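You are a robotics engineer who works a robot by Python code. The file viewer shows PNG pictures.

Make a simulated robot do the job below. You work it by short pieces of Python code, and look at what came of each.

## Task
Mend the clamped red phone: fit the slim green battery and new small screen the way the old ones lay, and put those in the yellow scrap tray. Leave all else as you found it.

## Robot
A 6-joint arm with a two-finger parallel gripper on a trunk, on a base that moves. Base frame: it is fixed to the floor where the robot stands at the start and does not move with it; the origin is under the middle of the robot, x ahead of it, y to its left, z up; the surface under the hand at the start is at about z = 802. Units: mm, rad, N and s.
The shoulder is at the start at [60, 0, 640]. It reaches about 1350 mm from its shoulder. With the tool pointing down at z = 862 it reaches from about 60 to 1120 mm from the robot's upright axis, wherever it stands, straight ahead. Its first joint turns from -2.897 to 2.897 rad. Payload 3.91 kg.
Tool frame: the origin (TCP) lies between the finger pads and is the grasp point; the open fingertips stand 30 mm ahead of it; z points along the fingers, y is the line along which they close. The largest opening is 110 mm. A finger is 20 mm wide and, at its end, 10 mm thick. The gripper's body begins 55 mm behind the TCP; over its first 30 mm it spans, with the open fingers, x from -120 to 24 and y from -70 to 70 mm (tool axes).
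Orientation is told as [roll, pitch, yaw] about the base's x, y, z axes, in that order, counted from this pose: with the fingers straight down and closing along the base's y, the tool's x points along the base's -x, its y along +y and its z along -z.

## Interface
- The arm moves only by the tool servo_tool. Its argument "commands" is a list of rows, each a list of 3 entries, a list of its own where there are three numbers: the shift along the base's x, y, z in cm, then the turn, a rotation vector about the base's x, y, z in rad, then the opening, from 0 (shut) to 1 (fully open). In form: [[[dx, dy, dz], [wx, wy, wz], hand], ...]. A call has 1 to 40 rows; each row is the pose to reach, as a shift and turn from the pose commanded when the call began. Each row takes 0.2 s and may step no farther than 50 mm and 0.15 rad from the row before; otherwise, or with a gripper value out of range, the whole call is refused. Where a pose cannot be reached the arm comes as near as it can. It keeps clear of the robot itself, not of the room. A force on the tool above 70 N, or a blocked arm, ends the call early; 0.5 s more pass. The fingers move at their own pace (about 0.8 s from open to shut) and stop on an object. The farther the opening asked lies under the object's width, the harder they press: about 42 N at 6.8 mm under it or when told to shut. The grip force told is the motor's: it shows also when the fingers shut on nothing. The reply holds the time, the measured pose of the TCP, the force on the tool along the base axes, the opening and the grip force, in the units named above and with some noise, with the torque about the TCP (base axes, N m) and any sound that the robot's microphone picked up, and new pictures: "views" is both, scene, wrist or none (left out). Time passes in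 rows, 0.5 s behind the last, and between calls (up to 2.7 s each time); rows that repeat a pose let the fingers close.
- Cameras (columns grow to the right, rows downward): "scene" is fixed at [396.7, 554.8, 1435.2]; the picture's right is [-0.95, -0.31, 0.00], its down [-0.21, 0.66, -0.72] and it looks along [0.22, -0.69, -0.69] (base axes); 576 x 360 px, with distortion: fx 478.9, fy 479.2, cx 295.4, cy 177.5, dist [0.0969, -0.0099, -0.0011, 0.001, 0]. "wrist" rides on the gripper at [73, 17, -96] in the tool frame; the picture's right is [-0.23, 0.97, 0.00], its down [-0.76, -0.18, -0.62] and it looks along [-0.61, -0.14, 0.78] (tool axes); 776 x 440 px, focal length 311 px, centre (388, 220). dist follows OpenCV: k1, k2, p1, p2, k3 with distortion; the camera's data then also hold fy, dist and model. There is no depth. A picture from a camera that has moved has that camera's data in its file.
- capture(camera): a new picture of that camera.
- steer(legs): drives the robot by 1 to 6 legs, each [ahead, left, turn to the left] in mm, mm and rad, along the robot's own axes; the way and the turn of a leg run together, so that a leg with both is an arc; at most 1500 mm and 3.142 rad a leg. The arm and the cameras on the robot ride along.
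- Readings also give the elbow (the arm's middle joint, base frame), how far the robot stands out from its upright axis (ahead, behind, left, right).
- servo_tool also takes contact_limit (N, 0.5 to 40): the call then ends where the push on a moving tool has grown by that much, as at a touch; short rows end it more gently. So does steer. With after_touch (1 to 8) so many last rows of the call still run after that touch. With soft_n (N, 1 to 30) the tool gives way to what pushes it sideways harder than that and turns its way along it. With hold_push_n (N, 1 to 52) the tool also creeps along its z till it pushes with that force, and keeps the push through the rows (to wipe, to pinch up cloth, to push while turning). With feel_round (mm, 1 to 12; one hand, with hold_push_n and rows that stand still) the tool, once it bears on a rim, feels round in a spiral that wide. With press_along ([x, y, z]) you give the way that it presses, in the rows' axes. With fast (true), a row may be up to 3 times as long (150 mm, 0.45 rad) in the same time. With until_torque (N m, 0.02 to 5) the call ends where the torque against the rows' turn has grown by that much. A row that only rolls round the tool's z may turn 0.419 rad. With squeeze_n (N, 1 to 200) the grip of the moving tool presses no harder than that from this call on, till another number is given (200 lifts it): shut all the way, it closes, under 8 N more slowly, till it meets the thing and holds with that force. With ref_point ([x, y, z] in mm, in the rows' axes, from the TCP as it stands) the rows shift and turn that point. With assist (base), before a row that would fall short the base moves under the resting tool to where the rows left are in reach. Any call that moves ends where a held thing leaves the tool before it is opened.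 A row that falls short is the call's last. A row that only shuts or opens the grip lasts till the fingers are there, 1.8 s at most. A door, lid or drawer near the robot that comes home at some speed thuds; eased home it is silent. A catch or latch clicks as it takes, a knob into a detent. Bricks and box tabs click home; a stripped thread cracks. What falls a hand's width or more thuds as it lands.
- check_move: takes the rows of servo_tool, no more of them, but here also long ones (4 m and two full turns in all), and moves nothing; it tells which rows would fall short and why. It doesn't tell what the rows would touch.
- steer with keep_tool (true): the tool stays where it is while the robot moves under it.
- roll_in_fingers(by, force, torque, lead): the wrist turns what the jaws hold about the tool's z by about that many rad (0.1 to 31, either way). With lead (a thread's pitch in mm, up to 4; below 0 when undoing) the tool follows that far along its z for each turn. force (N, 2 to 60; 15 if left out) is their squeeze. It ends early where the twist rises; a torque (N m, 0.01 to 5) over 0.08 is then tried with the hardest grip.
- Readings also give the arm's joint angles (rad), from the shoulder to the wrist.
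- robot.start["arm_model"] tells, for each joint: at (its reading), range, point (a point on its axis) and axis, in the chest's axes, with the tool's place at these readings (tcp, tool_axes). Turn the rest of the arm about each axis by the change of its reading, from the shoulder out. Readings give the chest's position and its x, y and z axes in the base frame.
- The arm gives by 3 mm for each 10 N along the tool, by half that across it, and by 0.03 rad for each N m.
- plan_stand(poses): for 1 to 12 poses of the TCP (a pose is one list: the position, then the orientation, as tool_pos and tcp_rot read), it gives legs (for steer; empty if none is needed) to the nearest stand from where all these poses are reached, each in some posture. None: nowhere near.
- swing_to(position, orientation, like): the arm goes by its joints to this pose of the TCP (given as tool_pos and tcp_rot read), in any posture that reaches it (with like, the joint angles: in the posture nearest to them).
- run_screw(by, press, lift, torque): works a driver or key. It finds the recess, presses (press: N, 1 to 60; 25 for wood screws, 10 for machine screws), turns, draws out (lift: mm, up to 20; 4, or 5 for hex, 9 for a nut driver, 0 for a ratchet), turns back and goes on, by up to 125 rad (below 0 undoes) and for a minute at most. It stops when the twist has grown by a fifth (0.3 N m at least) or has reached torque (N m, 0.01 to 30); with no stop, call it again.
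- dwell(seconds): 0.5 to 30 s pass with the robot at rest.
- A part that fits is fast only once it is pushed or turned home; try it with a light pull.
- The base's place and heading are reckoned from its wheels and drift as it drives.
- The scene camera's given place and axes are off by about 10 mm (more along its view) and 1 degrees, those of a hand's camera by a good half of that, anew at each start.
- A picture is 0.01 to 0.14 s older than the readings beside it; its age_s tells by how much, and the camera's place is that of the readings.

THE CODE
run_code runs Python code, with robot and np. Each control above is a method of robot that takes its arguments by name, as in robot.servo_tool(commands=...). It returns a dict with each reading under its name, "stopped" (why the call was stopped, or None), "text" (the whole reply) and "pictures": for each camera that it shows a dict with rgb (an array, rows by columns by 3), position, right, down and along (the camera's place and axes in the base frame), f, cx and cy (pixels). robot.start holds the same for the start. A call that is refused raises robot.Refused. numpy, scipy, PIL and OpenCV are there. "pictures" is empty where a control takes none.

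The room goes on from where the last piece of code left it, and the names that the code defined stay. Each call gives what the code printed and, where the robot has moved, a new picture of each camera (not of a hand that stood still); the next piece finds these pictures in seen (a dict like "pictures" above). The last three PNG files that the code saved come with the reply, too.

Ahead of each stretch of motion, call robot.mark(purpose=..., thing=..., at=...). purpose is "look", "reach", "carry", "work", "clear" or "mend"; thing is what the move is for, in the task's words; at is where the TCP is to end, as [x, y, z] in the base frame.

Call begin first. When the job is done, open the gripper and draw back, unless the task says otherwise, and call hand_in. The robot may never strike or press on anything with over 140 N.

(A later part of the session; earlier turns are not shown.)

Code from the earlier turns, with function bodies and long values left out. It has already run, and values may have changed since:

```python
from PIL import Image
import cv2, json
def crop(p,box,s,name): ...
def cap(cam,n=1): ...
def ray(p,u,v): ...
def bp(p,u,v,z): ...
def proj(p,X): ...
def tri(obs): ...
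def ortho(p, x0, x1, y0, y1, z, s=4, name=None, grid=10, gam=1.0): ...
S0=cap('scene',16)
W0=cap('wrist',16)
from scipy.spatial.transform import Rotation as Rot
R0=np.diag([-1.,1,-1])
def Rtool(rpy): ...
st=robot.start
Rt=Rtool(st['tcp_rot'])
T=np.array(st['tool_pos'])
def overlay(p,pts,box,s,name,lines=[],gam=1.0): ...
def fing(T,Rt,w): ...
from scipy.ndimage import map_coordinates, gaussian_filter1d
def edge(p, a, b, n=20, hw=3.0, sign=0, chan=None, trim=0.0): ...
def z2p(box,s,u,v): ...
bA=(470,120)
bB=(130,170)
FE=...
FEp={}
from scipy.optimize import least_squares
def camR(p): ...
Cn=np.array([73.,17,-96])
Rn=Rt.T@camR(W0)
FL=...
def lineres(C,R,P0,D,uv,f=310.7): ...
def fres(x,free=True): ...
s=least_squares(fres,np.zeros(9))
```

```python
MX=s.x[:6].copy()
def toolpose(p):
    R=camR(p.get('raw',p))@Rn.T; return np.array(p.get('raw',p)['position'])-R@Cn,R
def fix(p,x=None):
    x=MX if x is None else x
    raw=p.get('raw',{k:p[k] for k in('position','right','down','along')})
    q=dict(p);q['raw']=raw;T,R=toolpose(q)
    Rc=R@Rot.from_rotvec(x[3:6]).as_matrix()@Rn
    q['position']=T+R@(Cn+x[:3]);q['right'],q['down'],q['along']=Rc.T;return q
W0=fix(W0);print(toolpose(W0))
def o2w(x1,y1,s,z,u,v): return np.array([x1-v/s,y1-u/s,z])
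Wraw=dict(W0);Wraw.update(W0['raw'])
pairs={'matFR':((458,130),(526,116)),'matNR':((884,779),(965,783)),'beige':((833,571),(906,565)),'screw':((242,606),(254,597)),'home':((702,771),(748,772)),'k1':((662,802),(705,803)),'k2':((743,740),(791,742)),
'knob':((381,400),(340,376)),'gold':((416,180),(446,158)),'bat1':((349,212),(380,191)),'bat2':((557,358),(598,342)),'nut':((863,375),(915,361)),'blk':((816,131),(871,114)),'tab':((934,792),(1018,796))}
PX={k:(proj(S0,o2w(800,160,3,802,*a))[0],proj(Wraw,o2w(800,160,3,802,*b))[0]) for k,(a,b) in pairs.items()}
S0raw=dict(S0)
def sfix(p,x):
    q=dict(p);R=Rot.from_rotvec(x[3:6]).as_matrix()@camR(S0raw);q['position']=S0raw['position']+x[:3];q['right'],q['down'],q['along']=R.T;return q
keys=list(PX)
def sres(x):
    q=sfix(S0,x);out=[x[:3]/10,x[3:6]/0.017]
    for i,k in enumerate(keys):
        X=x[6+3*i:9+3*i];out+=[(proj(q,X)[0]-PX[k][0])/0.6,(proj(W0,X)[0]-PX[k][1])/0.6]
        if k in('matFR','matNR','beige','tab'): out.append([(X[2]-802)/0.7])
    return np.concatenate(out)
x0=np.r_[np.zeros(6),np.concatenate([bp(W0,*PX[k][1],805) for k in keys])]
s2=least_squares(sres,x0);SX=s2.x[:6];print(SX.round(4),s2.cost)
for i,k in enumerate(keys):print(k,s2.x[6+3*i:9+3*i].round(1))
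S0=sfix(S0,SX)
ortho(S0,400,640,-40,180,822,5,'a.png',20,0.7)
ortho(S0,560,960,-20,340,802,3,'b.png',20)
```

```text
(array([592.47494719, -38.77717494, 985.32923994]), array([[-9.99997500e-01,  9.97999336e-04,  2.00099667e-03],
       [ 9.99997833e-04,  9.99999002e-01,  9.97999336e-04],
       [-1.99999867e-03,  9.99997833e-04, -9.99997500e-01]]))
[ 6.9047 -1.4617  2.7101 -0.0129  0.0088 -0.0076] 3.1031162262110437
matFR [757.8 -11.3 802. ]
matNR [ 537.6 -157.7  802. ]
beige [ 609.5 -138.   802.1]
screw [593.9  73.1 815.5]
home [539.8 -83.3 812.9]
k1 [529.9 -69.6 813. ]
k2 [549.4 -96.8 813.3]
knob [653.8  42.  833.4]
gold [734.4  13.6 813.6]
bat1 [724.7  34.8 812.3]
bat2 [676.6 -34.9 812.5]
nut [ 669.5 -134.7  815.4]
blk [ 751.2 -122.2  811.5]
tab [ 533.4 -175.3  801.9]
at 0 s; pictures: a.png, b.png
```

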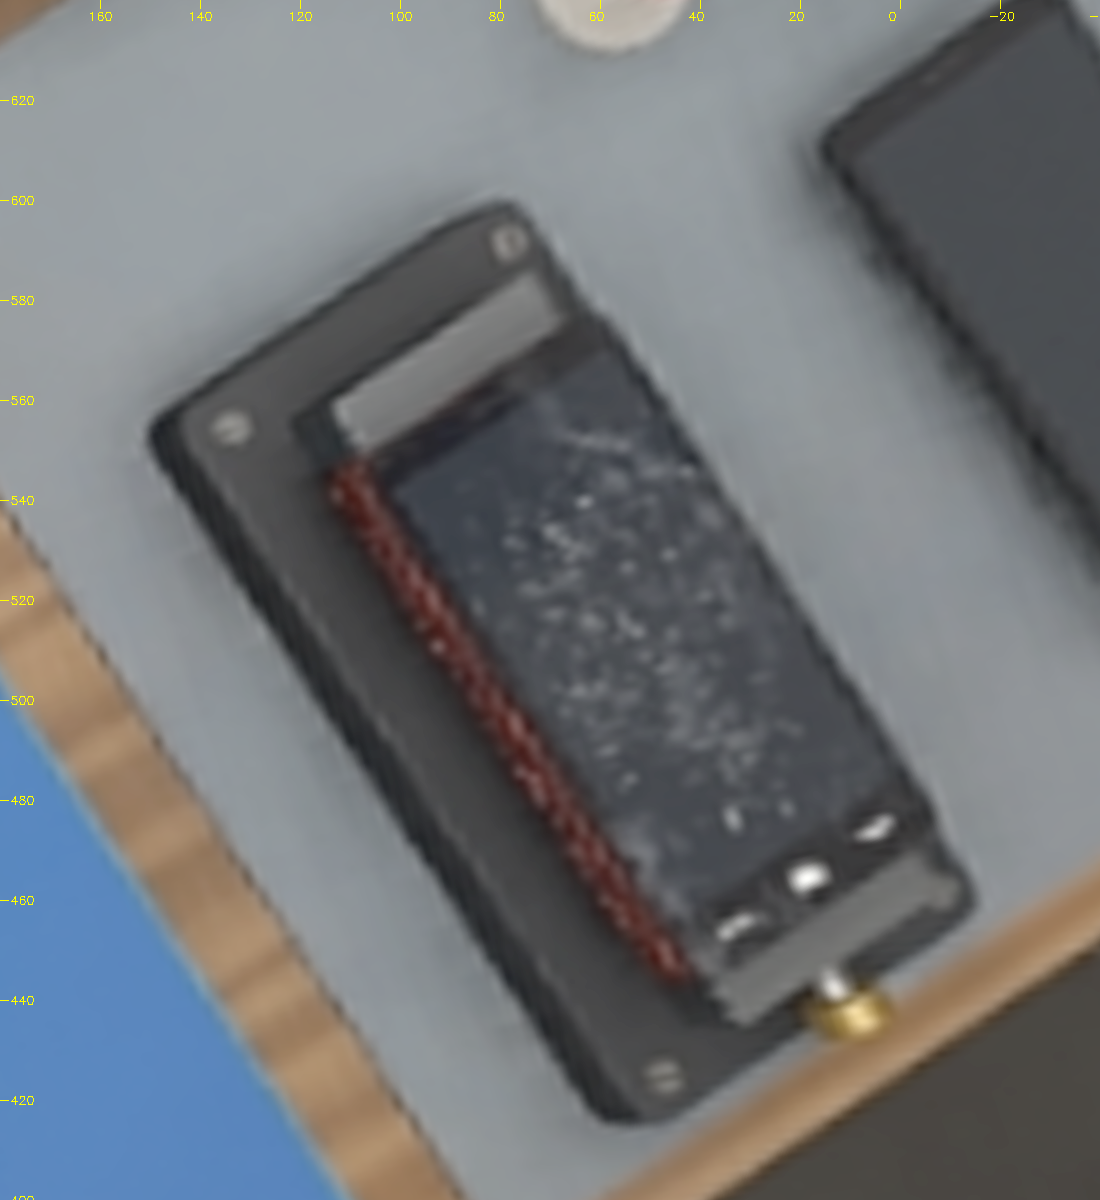

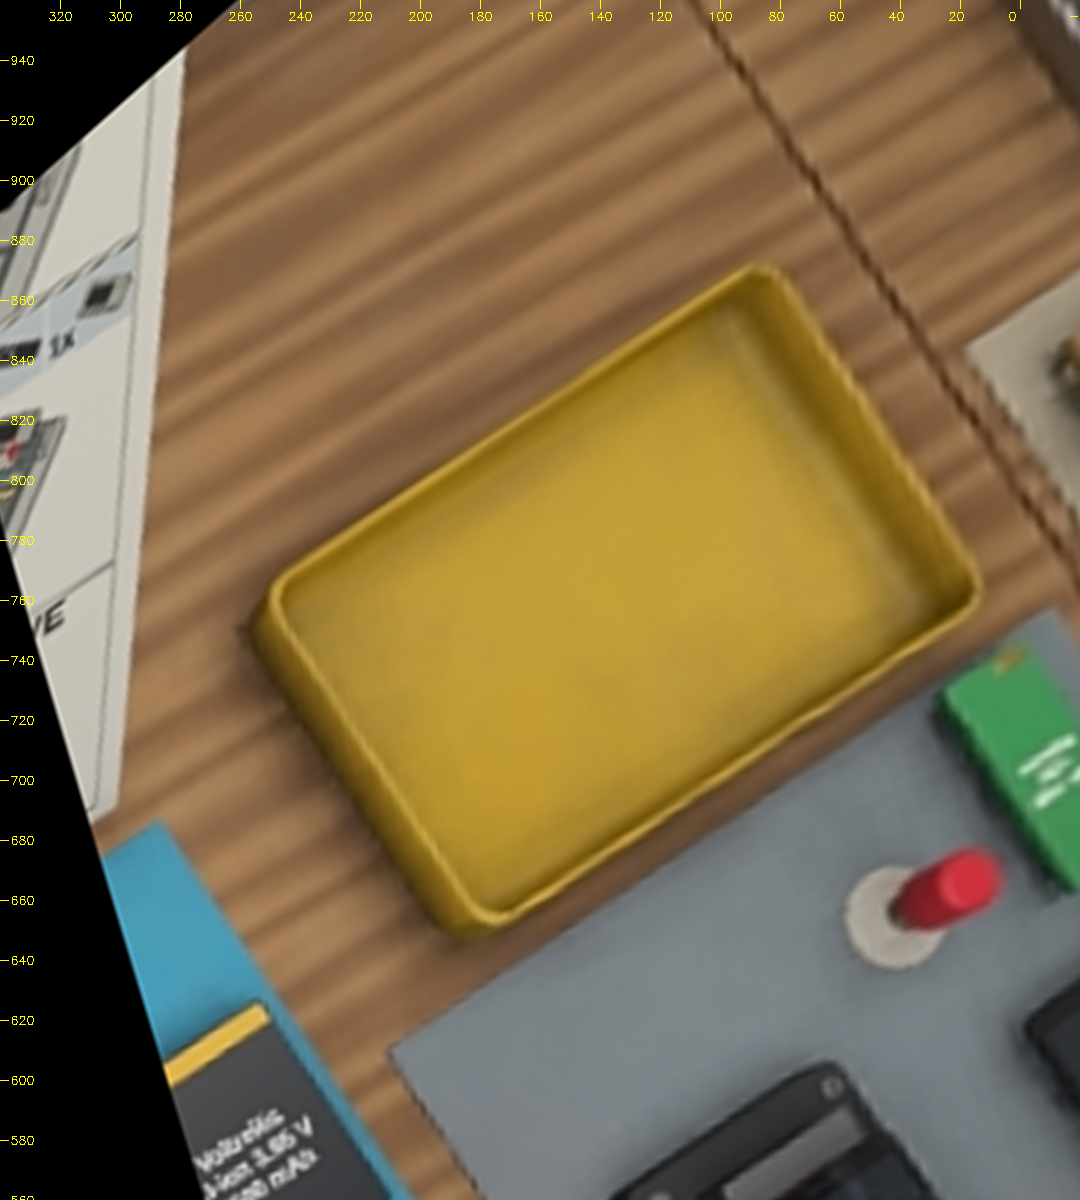

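```python
LOG=[]
def yawof(R): 
    M=R@R0; return Rot.from_matrix(M).as_euler('xyz')
def now():
    p=robot.capture(camera='wrist')['pictures']['wrist'];return toolpose(p)
def show(r):
    print({k:r[k] for k in('stopped','time','tool_pos','tcp_rot','ft_force','torque','width','grasp_force') if k in r})
    ex=[l for l in r['text'].split('\n') if l.split(':')[0] not in('time','tool_pos','tcp_rot','ft_force','torque','width','grasp_force','joint angles','elbow','robot x, y, heading','stands out','chest position','chest axes')]
    if ex: print('   ',ex)
CMD={'p':np.array([593.0,-38.8,985.8]),'R':Rtool([0,0,0]),'h':1.0}
def path(wps,step=35.,rstep=0.12,minrows=1,ease=True,blend=True):
    # wps: list of (pos, rpy or None, hand or None); gives rows from the commanded pose
    P=[CMD['p']];Rs=[CMD['R']];H=[CMD['h']]
    for w in wps:
        P.append(np.array(w[0],float));Rs.append(Rs[-1] if w[1] is None else Rtool(w[1]));H.append(H[-1] if w[2] is None else w[2])
    L=[max(np.linalg.norm(P[i+1]-P[i])/step,Rot.from_matrix(Rs[i+1]@Rs[i].T).magnitude()/rstep,1e-3) for i in range(len(wps))]
    cum=np.r_[0,np.cumsum(L)];n=max(minrows,int(np.ceil(cum[-1]*(1.3 if ease else 1))))
    rows=[]
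    for k in range(1,n+1):
        t=k/n
        if ease: t=0.5*t+0.5*t*t*(3-2*t)
        s=t*cum[-1];i=min(np.searchsorted(cum,s,side='right')-1,len(L)-1);a=min((s-cum[i])/L[i],1)
        p=P[i]+(P[i+1]-P[i])*a;R=Rot.from_rotvec(Rot.from_matrix(Rs[i+1]@Rs[i].T).as_rotvec()*a).as_matrix()@Rs[i]
        rows.append([list((p-P[0])/10),list(Rot.from_matrix(R@Rs[0].T).as_rotvec()),float(H[i]+(H[i+1]-H[i])*a)])
    return rows,P[-1],Rs[-1],H[-1]
def go(wps,step=35.,rstep=0.12,minrows=1,ease=True,hold=0,**kw):
    rows,p,R,h=path(wps,step,rstep,minrows,ease);rows+= [rows[-1]]*hold
    r=robot.servo_tool(commands=rows,**kw);show(r);LOG.append({k:v for k,v in r.items() if k!='pictures'})
    T,Rm=now()
    if r['stopped']: CMD.update(p=T,R=R,h=h)
    else: CMD.update(p=p,R=R,h=h)
    print('  cam-derived',T.round(2),yawof(Rm).round(4),'cmd',CMD['p'].round(2))
    return r
robot.mark(purpose='look',thing='old screen of the red phone',at=[505,50,895])
r=go([([505,50,895],[0,0,0.55],0.75)])
W1=fix(cap('wrist',12));S1=sfix(cap('scene',12),SX)
crop(W1,(200,0,560,300),4,'a.png')
```

```text
{'stopped': None, 'time': 2.5, 'tool_pos': [503.8, 48.3, 895.3], 'tcp_rot': [0.0, -0.001, 0.547], 'ft_force': [-0.5, 0.5, 0.9], 'torque': [0.0, 0.04, 0.0], 'width': 81.9, 'grasp_force': 0.0}
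    ["joints allow a turn about the tool's z of: [3.316, -2.443]"]
  cam-derived [503.85  48.79 896.47] [-0.002  -0.0033  0.5476] cmd [505.  50. 895.]
at 2 s; pictures: scene, wrist, a.png
```

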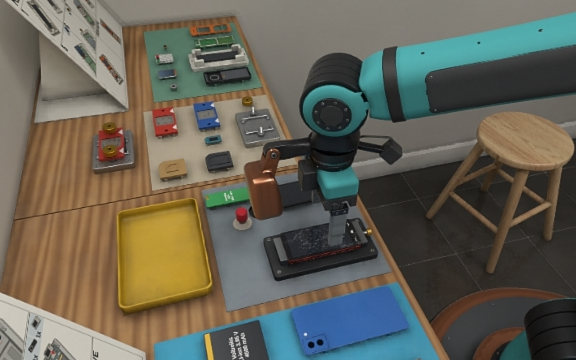

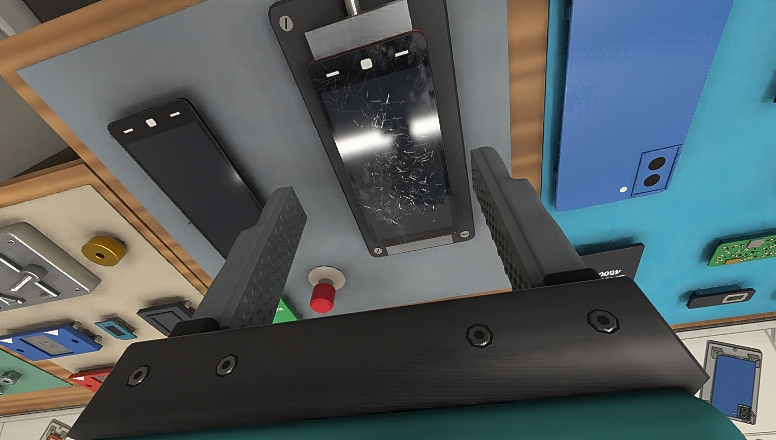

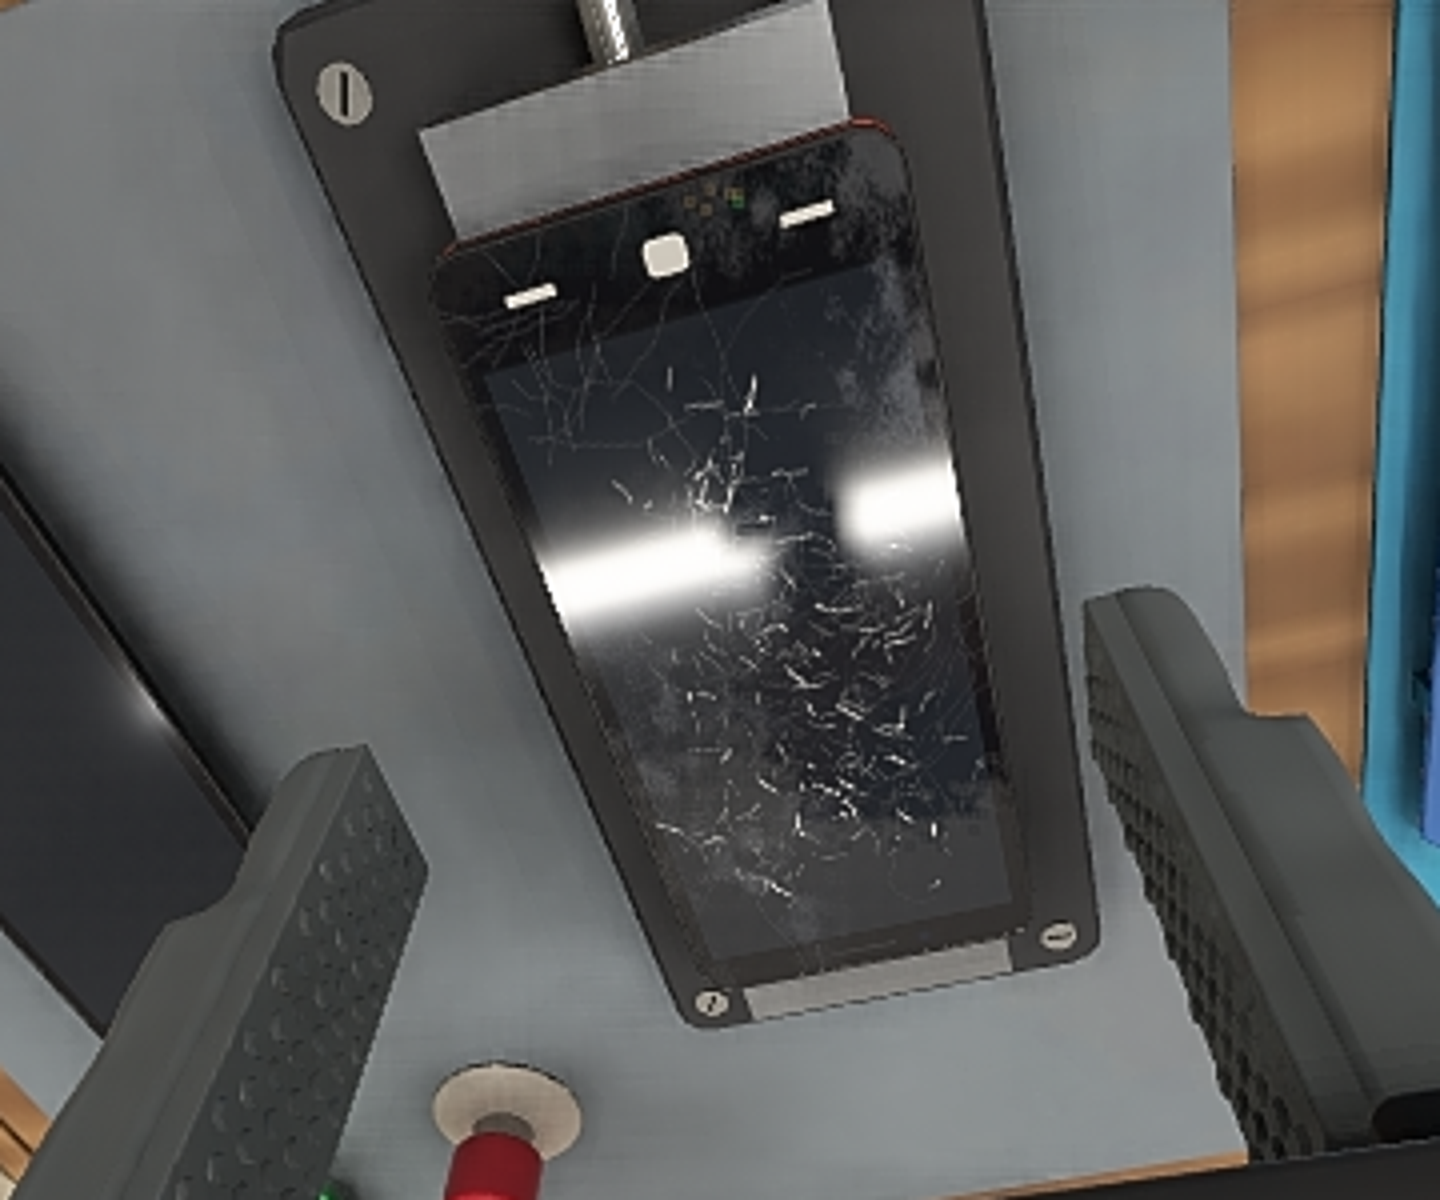

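```python
def blob(p,u,v,r=6,fn=None,thr=0.5):
    F=p['fl'];u0,v0=int(round(u)),int(round(v));A=F[max(v0-r,0):v0+r+1,max(u0-r,0):u0+r+1]
    g=A.mean(2) if fn is None else fn(A)
    lo=np.percentile(g,20);hi=g.max();w=np.clip((g-lo)/(hi-lo),0,1);w=np.clip((w-0.25)/0.5,0,1)
    yy,xx=np.mgrid[:g.shape[0],:g.shape[1]];return np.array([(w*xx).sum()/w.sum()+max(u0-r,0),(w*yy).sum()/w.sum()+max(v0-r,0)])
crop(W1,(0,40,280,320),5,'a.png');crop(W1,(280,200,500,330),6,'b.png');crop(W0,(190,0,550,260),4,'c.png')
```

```text
at 2 s; pictures: a.png, b.png, c.png
```

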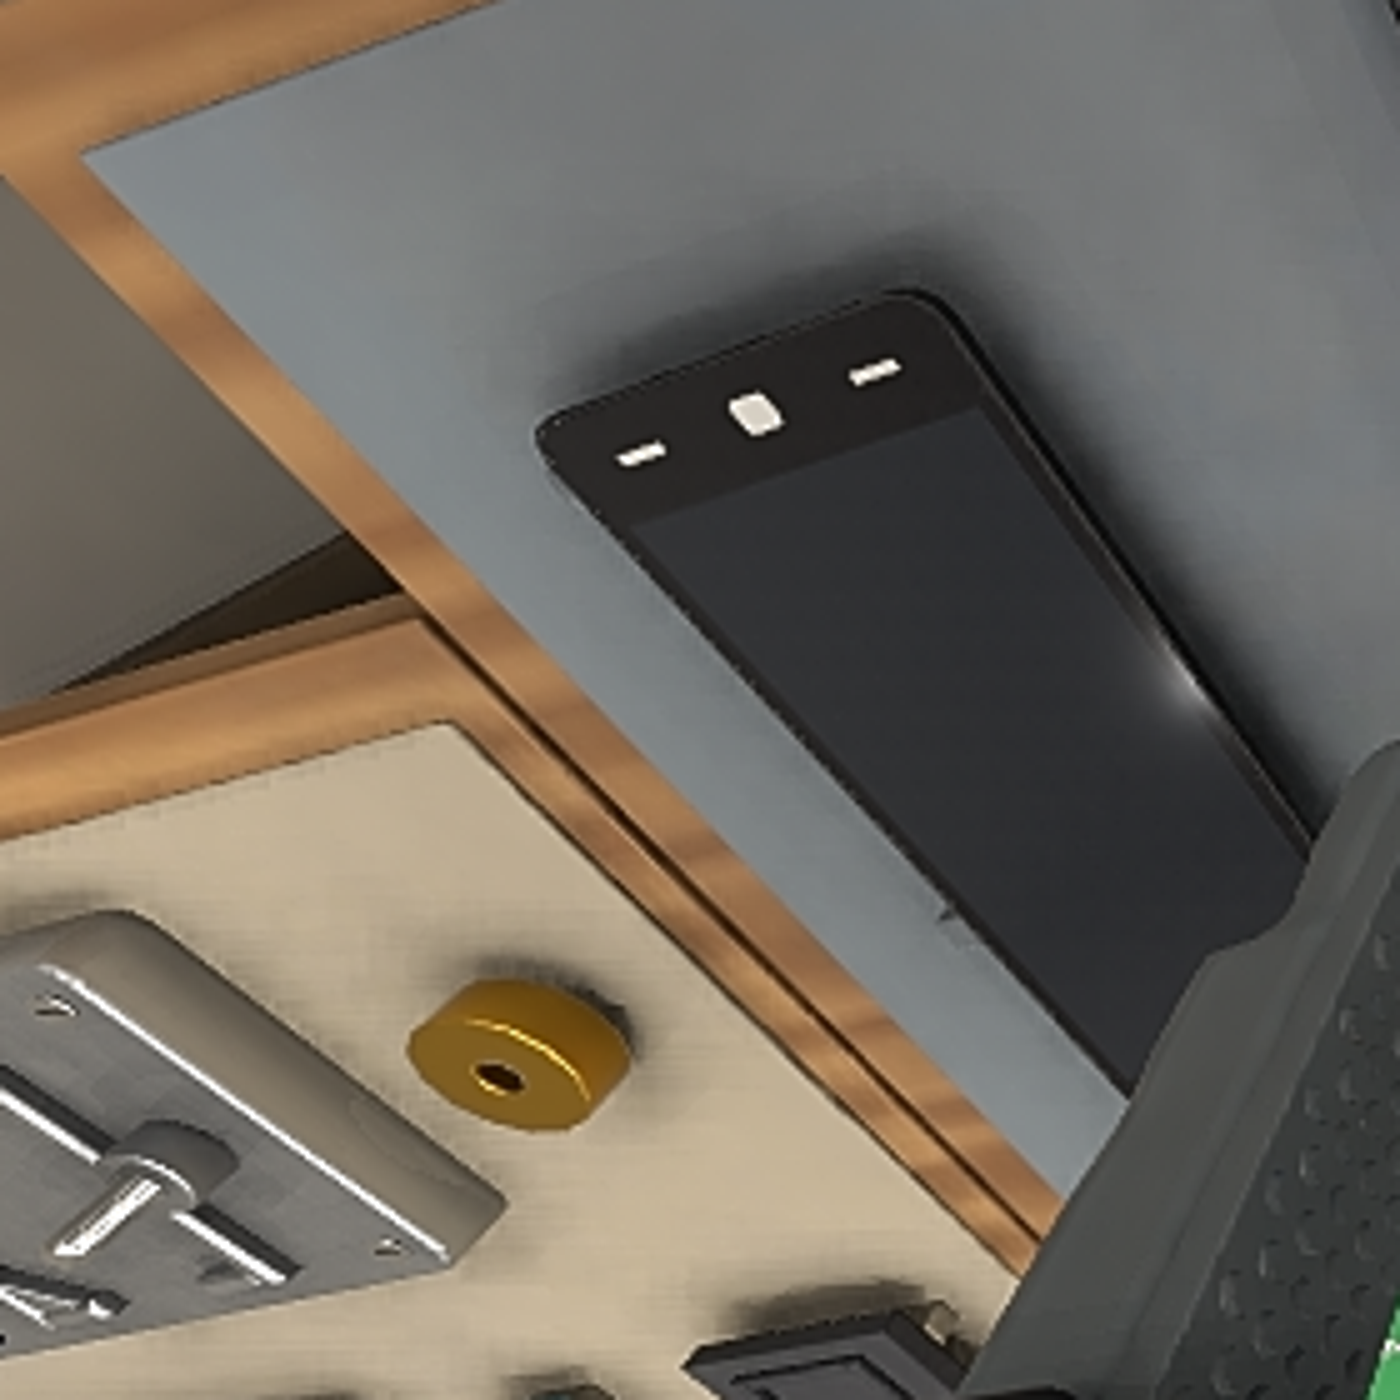

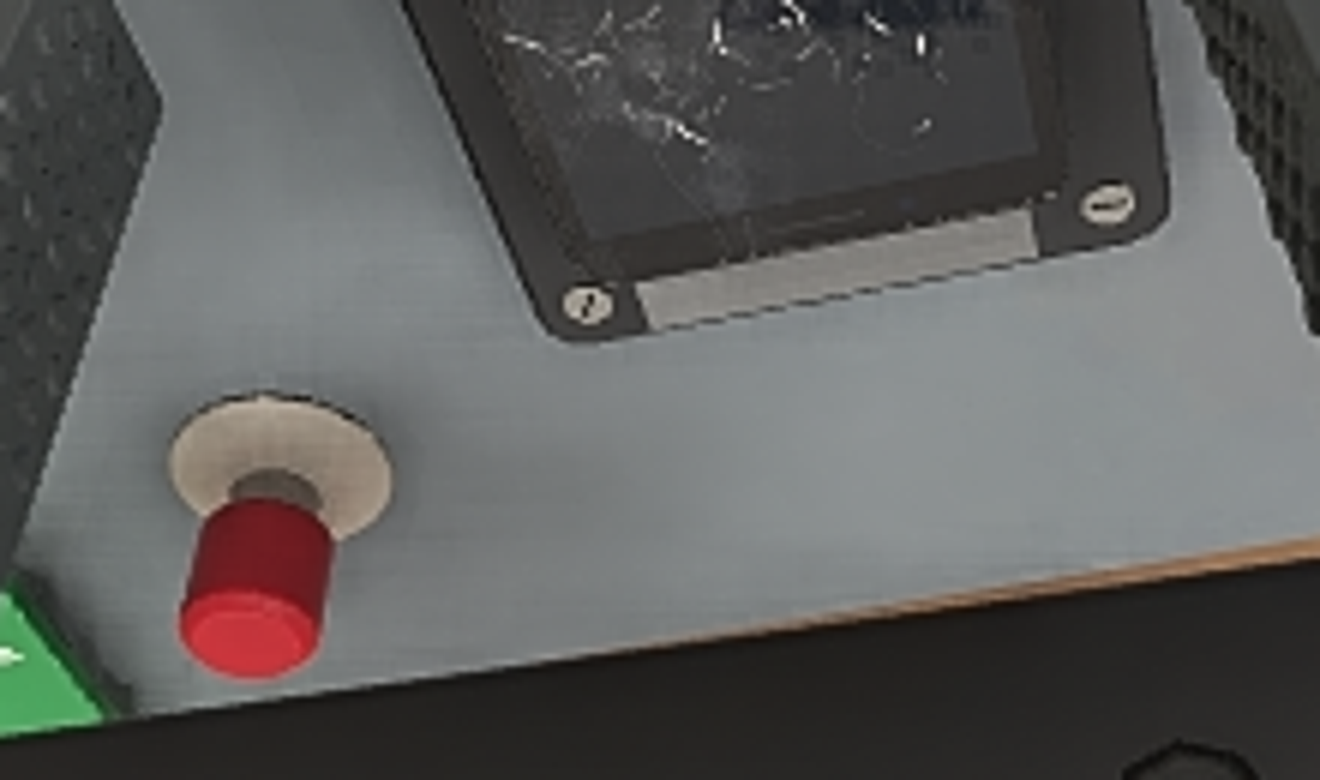

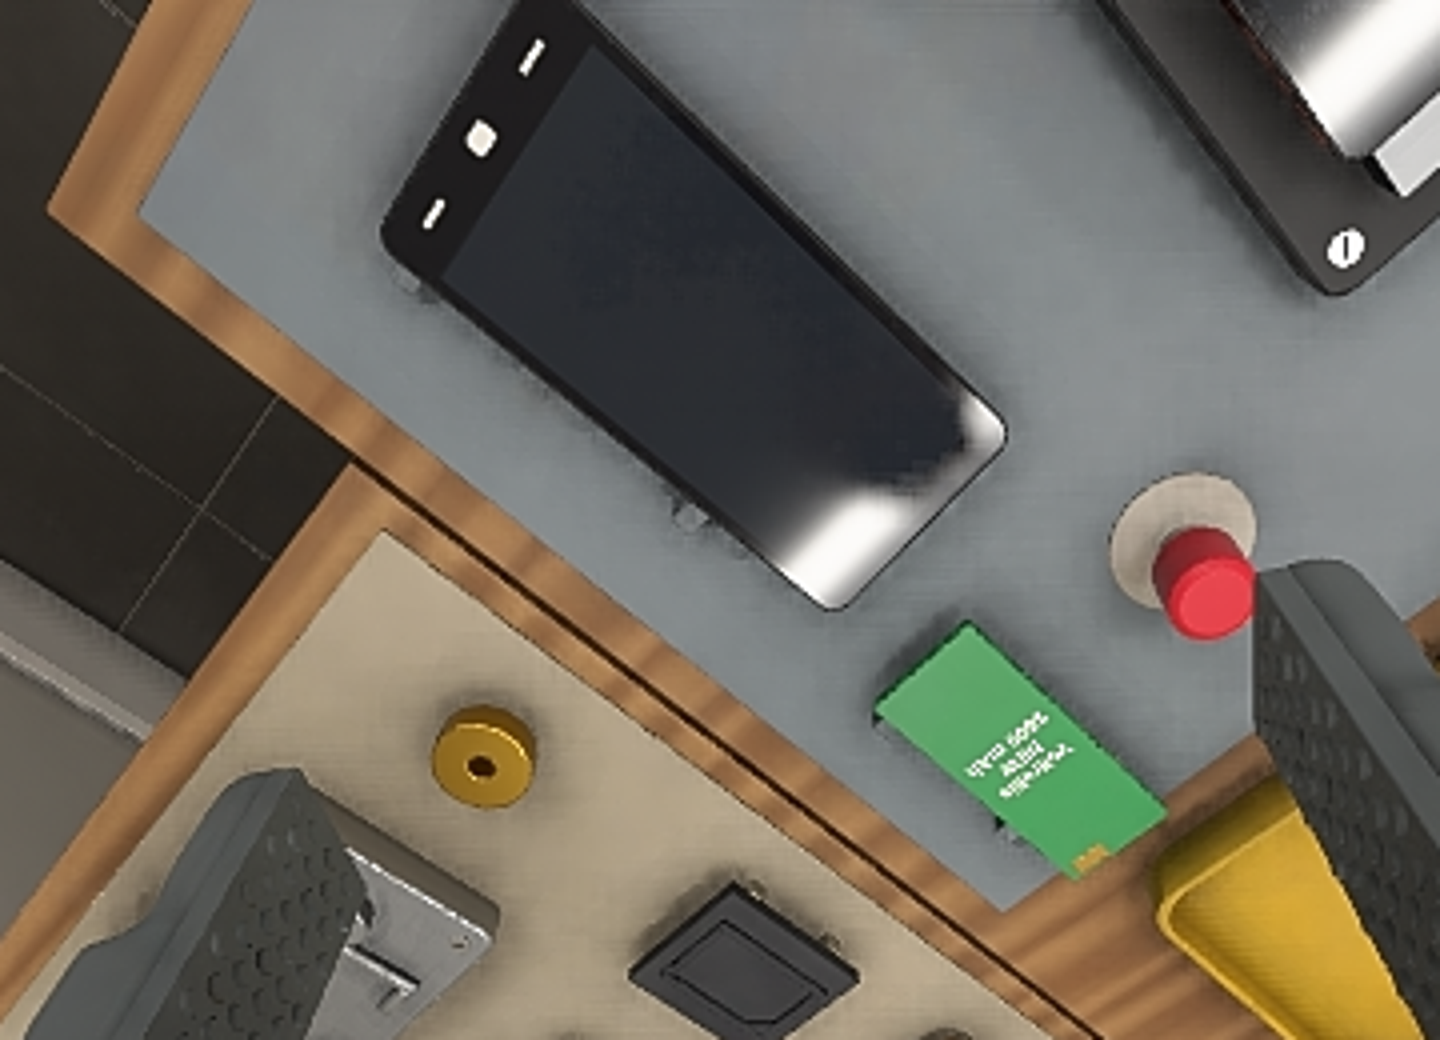

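```python
VW={'W0':W0,'W1':W1}
OB={}
def add(k,v,uv,sg=0.4): OB.setdefault(k,{})[v]=(np.array(uv,float),sg)
a=lambda u,v:z2p((0,40),5,u,v); b=lambda u,v:z2p((280,200),6,u,v); c=lambda u,v:z2p((190,0),4,u,v); d=lambda u,v:z2p((200,0),4,u,v)
for k,u1,u0 in[('home',(755,413),(481,138)),('k1',(875,371),(532,57)),('k2',(640,455),(434,214))]:
    add(k,'W1',blob(W1,*a(*u1),8),0.2);add(k,'W0',blob(W0,*c(*u0),7),0.2)
add('matNR','W1',a(81,156));add('matNR','W0',c(139,211))
add('beige','W1',a(448,719),.6);add('beige','W0',c(383,529))
add('nut','W1',a(501,1076));add('nut','W0',c(482,766))
add('screw','W1',b(588,304),.3);add('screw','W0',c(1345.5,247.5),.3)
add('knob','W1',b(250,638),.5);add('knob','W0',c(1211,599),.5)
add('cup','W1',b(282,470),.6);add('cup','W0',c(1183,541),.6)
add('jaw','W1',b(650,331),.5);add('jaw','W0',z2p((440,0),7,708,346),.4)
add('blk2','W1',a(684,1365),.6);add('blk2','W0',c(629,974),.5)
for k,(s_,w_) in PX.items():
    add(k,'S',s_,0.6)
    if 'W0' not in OB[k]: add(k,'W0',w_,0.6)
e=lambda u,v:z2p((250,200),10,u,v)
for k,u1,us in[('ohome',(666,256),(1019,316)),('ok1',(806,213),(1060,391)),('ok2',(530,296),(979,243))]:
    add(k,'W1',blob(W1,*d(*u1),10),0.2);add(k,'S',blob(S0,*e(*us),3),0.3)
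add('screwFL','W1',b(1107,204),.3);add('screwFL','S',e(291,719),.3);add('screw','S',e(187,395),.3)
add('jawL','W1',b(1039,257),.5);add('jawL','S',e(303,612),.6);add('jaw','S',e(228,383),.6)
add('cup','S',proj(S0raw,o2w(800,160,3,802,305,438))[0],.6)
def bundle(verbose=True):
    global MX,SX,PT,S0
    keys=[k for k in OB if len(OB[k])>1]
    def res(x):
        cams={v:fix(p,x[:6]) for v,p in VW.items()};cams['S']=sfix(S0raw,x[9:15])
        out=[fres(x[:9])*0.5,x[9:12]/10,x[12:15]/0.017]
        for i,k in enumerate(keys):
            X=x[15+3*i:18+3*i]
            for v,(uv,sg) in OB[k].items(): out.append((proj(cams[v],X)[0]-uv-(0.5*x[8] if 0 else 0))/sg)
        return np.concatenate(out)
    cams=dict(VW);cams['S']=S0
    x0=np.r_[MX,-.3,0,0,SX,np.concatenate([tri([(cams[v],*uv) for v,(uv,sg) in OB[k].items()])[0] for k in keys])]
    s=least_squares(res,x0,loss='soft_l1',f_scale=2,x_scale='jac');x=s.x;MX=x[:6].copy();SX=x[9:15].copy();S0=sfix(S0raw,SX)
    for v in VW: VW[v]=fix(VW[v]);globals()[v]=VW[v]
    cams=dict(VW);cams['S']=S0
    PT={k:x[15+3*i:18+3*i] for i,k in enumerate(keys)}
    print('MX',x[:9].round(4),'SX',SX.round(4),s.cost)
    if verbose:
        for k in keys: print(k,PT[k].round(1),{v:list((proj(cams[v],PT[k])[0]-uv).round(1)) for v,(uv,sg) in OB[k].items()})
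np.set_printoptions(suppress=True,legacy='1.25') if np.__version__>='2' else np.set_printoptions(suppress=True)
bundle()
```

```text
MX [ 2.725   2.6716  1.9311  0.0001 -0.0022 -0.0086 -0.323   0.0307 -0.0559] SX [ 6.1633 -1.1332 -4.4873 -0.0182  0.0065 -0.0069] 9.76756374848086
home [539.9 -83.8 812. ] {'W1': [0.0, 0.0], 'W0': [-0.0, -0.0], 'S': [0.0, -0.1]}
k1 [530.  -70.1 812. ] {'W1': [0.0, 0.0], 'W0': [-0.0, -0.0], 'S': [-0.2, -0.0]}
k2 [549.7 -97.3 812. ] {'W1': [-0.0, 0.0], 'W0': [0.0, 0.0], 'S': [0.1, 0.1]}
matNR [ 537.6 -157.2  802.6] {'W1': [0.1, 0.1], 'W0': [-0.2, 0.0], 'S': [0.9, -0.3]}
beige [ 610.1 -137.9  801.4] {'W1': [-0.2, 0.1], 'W0': [-0.0, -0.1], 'S': [-0.6, 0.4]}
nut [ 668.9 -133.6  816.1] {'W1': [0.0, 0.0], 'W0': [-0.0, 0.0], 'S': [0.0, -0.0]}
screw [593.4  73.4 815.4] {'W1': [-0.0, -0.0], 'W0': [0.1, 0.1], 'S': [0.1, 0.0]}
knob [653.1  43.  833.5] {'W1': [-0.7, -0.3], 'W0': [0.7, 0.1], 'S': [0.0, 0.2]}
cup [652.8  43.5 803.9] {'W1': [0.1, 0.2], 'W0': [-0.2, -0.1], 'S': [0.1, 0.2]}
jaw [583.6  78.7 828. ] {'W1': [0.2, 0.1], 'W0': [-0.1, 0.1], 'S': [0.4, 0.1]}
blk2 [ 746.  -118.8  815.8] {'W1': [-0.1, -0.1], 'W0': [0.1, 0.0]}
matFR [757.1 -10.6 802.7] {'S': [-0.2, -0.3], 'W0': [0.0, -0.2]}
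gold [733.6  14.2 814.3] {'S': [-0.1, -0.1], 'W0': [0.0, -0.1]}
bat1 [724.   35.3 812.9] {'S': [-0.1, -0.1], 'W0': [0.0, -0.1]}
bat2 [676.5 -34.5 812.7] {'S': [-0.2, -0.2], 'W0': [-0.0, -0.2]}
blk [ 750.5 -121.1  812.6] {'S': [0.1, 0.2], 'W0': [-0.0, 0.1]}
tab [ 534.  -176.8  799.6] {'S': [0.6, -0.0], 'W0': [0.1, 0.1]}
ohome [464.3  27.2 831.1] {'W1': [0.0, -0.0], 'S': [-0.0, -0.0]}
ok1 [454.9  41.3 830.9] {'W1': [0.0, -0.0], 'S': [-0.4, -0.1]}
ok2 [473.9  13.1 830.4] {'W1': [-0.0, 0.0], 'S': [0.0, 0.0]}
screwFL [556.  129.5 815.3] {'W1': [-0.0, 0.0], 'S': [0.0, 0.0]}
jawL [557.3 118.5 827.5] {'W1': [-0.1, 0.1], 'S': [0.2, 0.2]}
at 2 s; pictures: none, as the robot has not moved
```

```python
def L2W(c,ang,a,b,z):
    a,b=np.asarray(a,float),np.asarray(b,float)
    return np.stack([c[0]+a*np.cos(ang)-b*np.sin(ang),c[1]+a*np.sin(ang)+b*np.cos(ang),z+0*a+0*b],-1)
def W2L(c,ang,X):
    X=np.asarray(X,float);dx,dy=X[...,0]-c[0],X[...,1]-c[1]
    return np.stack([dx*np.cos(ang)+dy*np.sin(ang),-dx*np.sin(ang)+dy*np.cos(ang),X[...,2]],-1)
def lortho(p,c,ang,z,ar,br,s=8,name=None,gam=0.7,grid=10,rects=[]):
    # picture: right = +a (along the phone), up = +b (left side)
    A,B=np.meshgrid(np.arange(ar[0],ar[1],1/s),np.arange(br[1],br[0],-1/s))
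    uv=proj(p,L2W(c,ang,A.ravel(),B.ravel(),z)).astype(np.float32)
    im=cv2.remap(p['fl'].astype(np.float32),uv[:,0].reshape(A.shape),uv[:,1].reshape(A.shape),cv2.INTER_CUBIC)
    im=(255*np.clip(im/255.,0,1)**gam).astype(np.uint8)
    for x in range(int(np.ceil(ar[0]/grid)*grid),int(ar[1]),grid):
        u=int((x-ar[0])*s);cv2.line(im,(u,0),(u,8),(255,255,0),1);cv2.putText(im,str(x),(u-10,20),0,0.4,(255,255,0),1)
    for y in range(int(np.ceil(br[0]/grid)*grid),int(br[1]),grid):
        v=int((br[1]-y)*s);cv2.line(im,(0,v),(8,v),(255,255,0),1);cv2.putText(im,str(y),(10,v+4),0,0.4,(255,255,0),1)
    for (a0,a1,b0,b1) in rects: cv2.rectangle(im,(int(round((a0-ar[0])*s)),int(round((br[1]-b1)*s))),(int(round((a1-ar[0])*s)),int(round((br[1]-b0)*s))),(0,255,255),1)
    if name: Image.fromarray(im).save(name)
    return im
for z in(829,830,831,832,833):
    k1=bp(W1,*OB['ok1']['W1'][0],z);k2=bp(W1,*OB['ok2']['W1'][0],z);print(z,np.linalg.norm(k1-k2),np.degrees(np.arctan2(*(np.array([1,-1])*(k2-k1)[:2]))),(k1+k2)/2)
print(np.linalg.norm(PT['k1']-PT['k2']),np.degrees(np.arctan2(*(np.array([1,-1])*(PT['k2']-PT['k1'])[:2]))))
PA=np.radians(33.9);PC=np.array([509.,57.3])
lortho(W1,PC,PA,831,(-85,85),(-45,45),8,'a.png',0.55)
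NA=np.radians(35.9);NC=np.array([583.5,-52.2])
lortho(W0,NC,NA,812,(-85,85),(-45,45),8,'b.png',0.55)
lortho(W1,NC,NA,812,(-85,85),(-45,45),8,'c.png',0.55)
```

```text
829 34.22139206246994 33.89843663307602 [464.76566876  27.23010837 829.        ]
830 34.009172417216035 33.898436633075974 [464.5413299   27.22348563 830.        ]
831 33.79695277196216 33.89843663307603 [464.31699105  27.21686288 831.        ]
832 33.584733126708215 33.898436633075924 [464.0926522   27.21024013 832.        ]
833 33.37251348145435 33.89843663307597 [463.86831335  27.20361738 833.        ]
33.56514312879347 36.07402773378954
at 2 s; pictures: a.png, b.png, c.png
```

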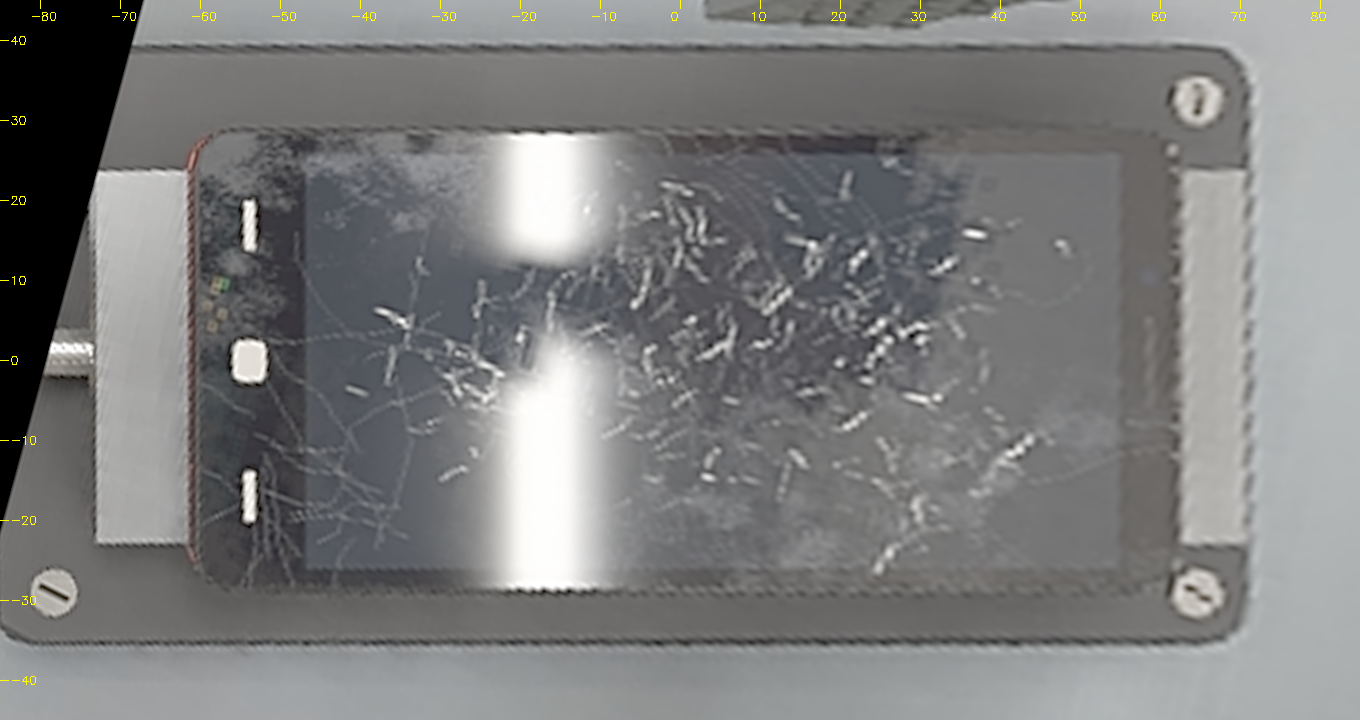

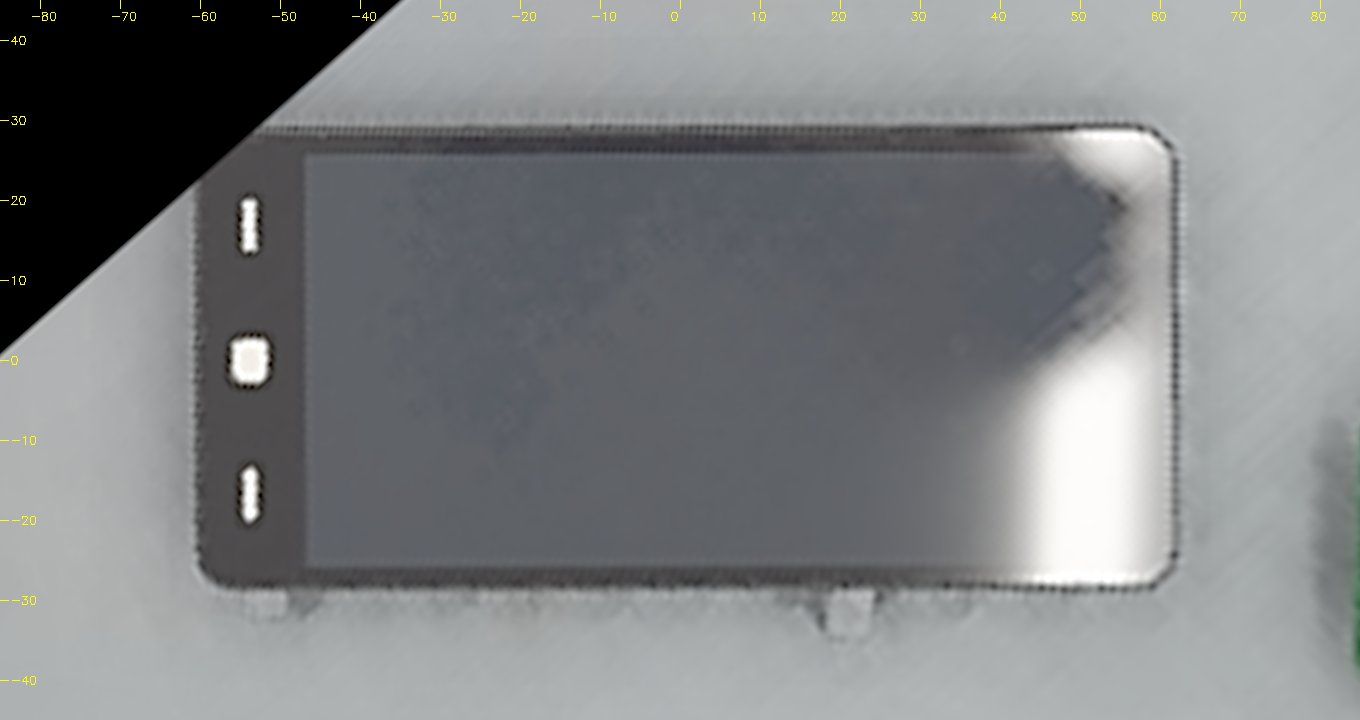

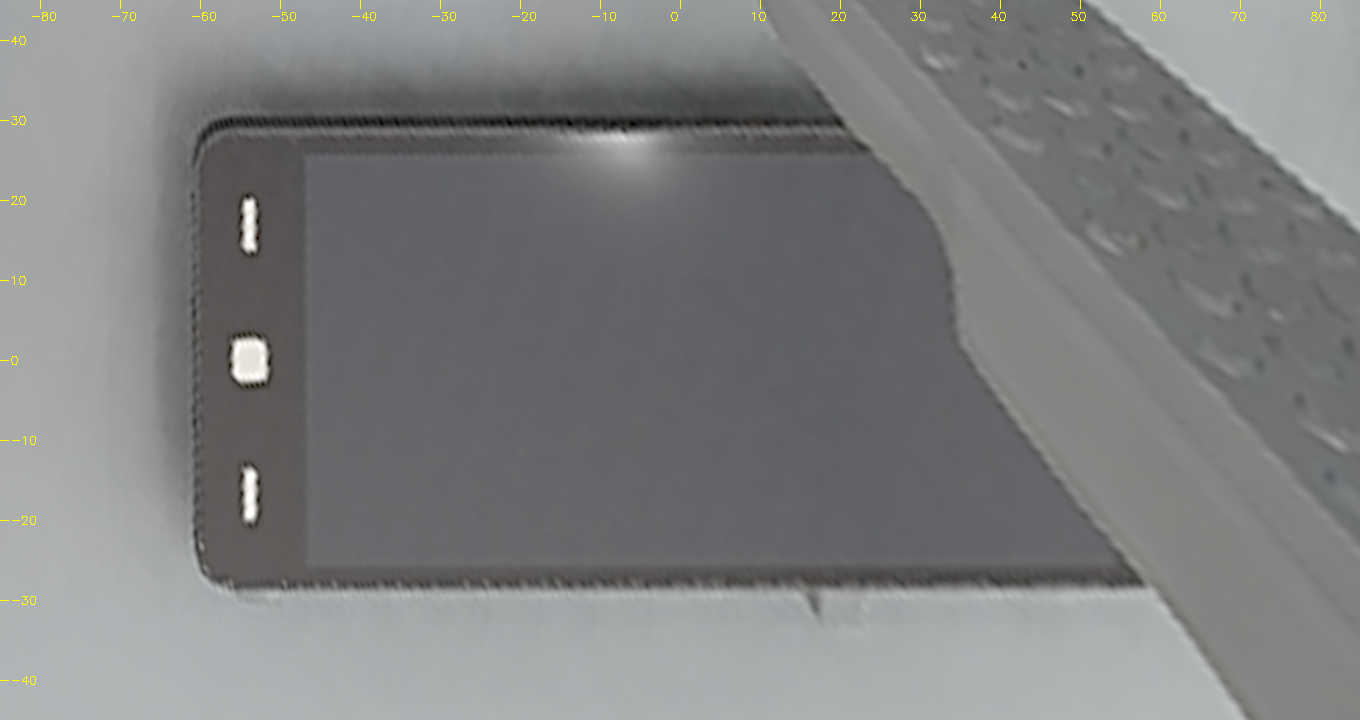

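```python
def sortho(p,c,ang,b,ar,zr,s=10,gam=0.55):
    A,Z=np.meshgrid(np.arange(ar[0],ar[1],1/s),np.arange(zr[1],zr[0],-1/s))
    X=L2W(c,ang,A.ravel(),b+0*A.ravel(),0);X[:,2]=Z.ravel();uv=proj(p,X).astype(np.float32)
    im=cv2.remap(p['fl'].astype(np.float32),uv[:,0].reshape(A.shape),uv[:,1].reshape(A.shape),cv2.INTER_CUBIC)
    im=(255*np.clip(im/255.,0,1)**gam).astype(np.uint8)
    for y in range(int(zr[0]),int(zr[1]),2):
        v=int((zr[1]-y)*s);cv2.line(im,(0,v),(8,v),(255,255,0),1);cv2.putText(im,str(y),(10,v+4),0,0.4,(255,255,0),1)
    return im
S0b=S0
im1=sortho(S0,PC,PA,29,(-75,75),(804,840));im2=sortho(W0,PC,PA,-29,(-75,75),(804,840));im3=sortho(W1,NC,NA,28.7,(-75,75),(796,820));im4=sortho(S0,NC,NA,28.7,(-75,75),(796,820))
Image.fromarray(np.vstack([im1,im2,im3,im4])).save('a.png')
A,Z=np.meshgrid(np.arange(-50,50,.1),np.arange(840,804,-.1));X=L2W(PC,PA,A.ravel(),29+0*A.ravel(),0);X[:,2]=Z.ravel();uv=proj(S0,X)
pr=np.stack([map_coordinates(S0['fl'][...,j],[uv[:,1],uv[:,0]],order=3).reshape(A.shape).mean(1) for j in range(3)],1)
for i in range(50,300,7): print(round(Z[i,0],1),pr[i].round(0))
overlay(W1,[],(295,15,435,95),10,'b.png',gam=0.55)
overlay(W0,[],(480,0,560,60),16,'c.png',gam=0.55)
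```

```text
835.0 [40. 39. 42.]
834.3 [38. 36. 38.]
833.6 [37. 33. 35.]
832.9 [37. 30. 31.]
832.2 [37. 28. 28.]
831.5 [40. 27. 27.]
830.8 [44. 28. 28.]
830.1 [51. 31. 30.]
829.4 [57. 35. 33.]
828.7 [62. 36. 35.]
828.0 [63. 35. 34.]
827.3 [61. 32. 30.]
826.6 [57. 27. 26.]
825.9 [54. 24. 22.]
825.2 [52. 23. 22.]
824.5 [51. 25. 23.]
823.8 [51. 27. 26.]
823.1 [49. 28. 27.]
822.4 [46. 27. 26.]
821.7 [40. 24. 24.]
821.0 [34. 21. 21.]
820.3 [29. 19. 19.]
819.6 [25. 18. 18.]
818.9 [24. 18. 19.]
818.2 [24. 20. 20.]
817.5 [25. 22. 22.]
816.8 [25. 24. 24.]
816.1 [26. 26. 26.]
815.4 [28. 27. 28.]
814.7 [29. 28. 29.]
814.0 [30. 30. 30.]
813.3 [31. 31. 31.]
812.6 [32. 32. 32.]
811.9 [33. 33. 34.]
811.2 [34. 34. 35.]
810.5 [35. 35. 35.]
at 2 s; pictures: a.png, b.png, c.png
```

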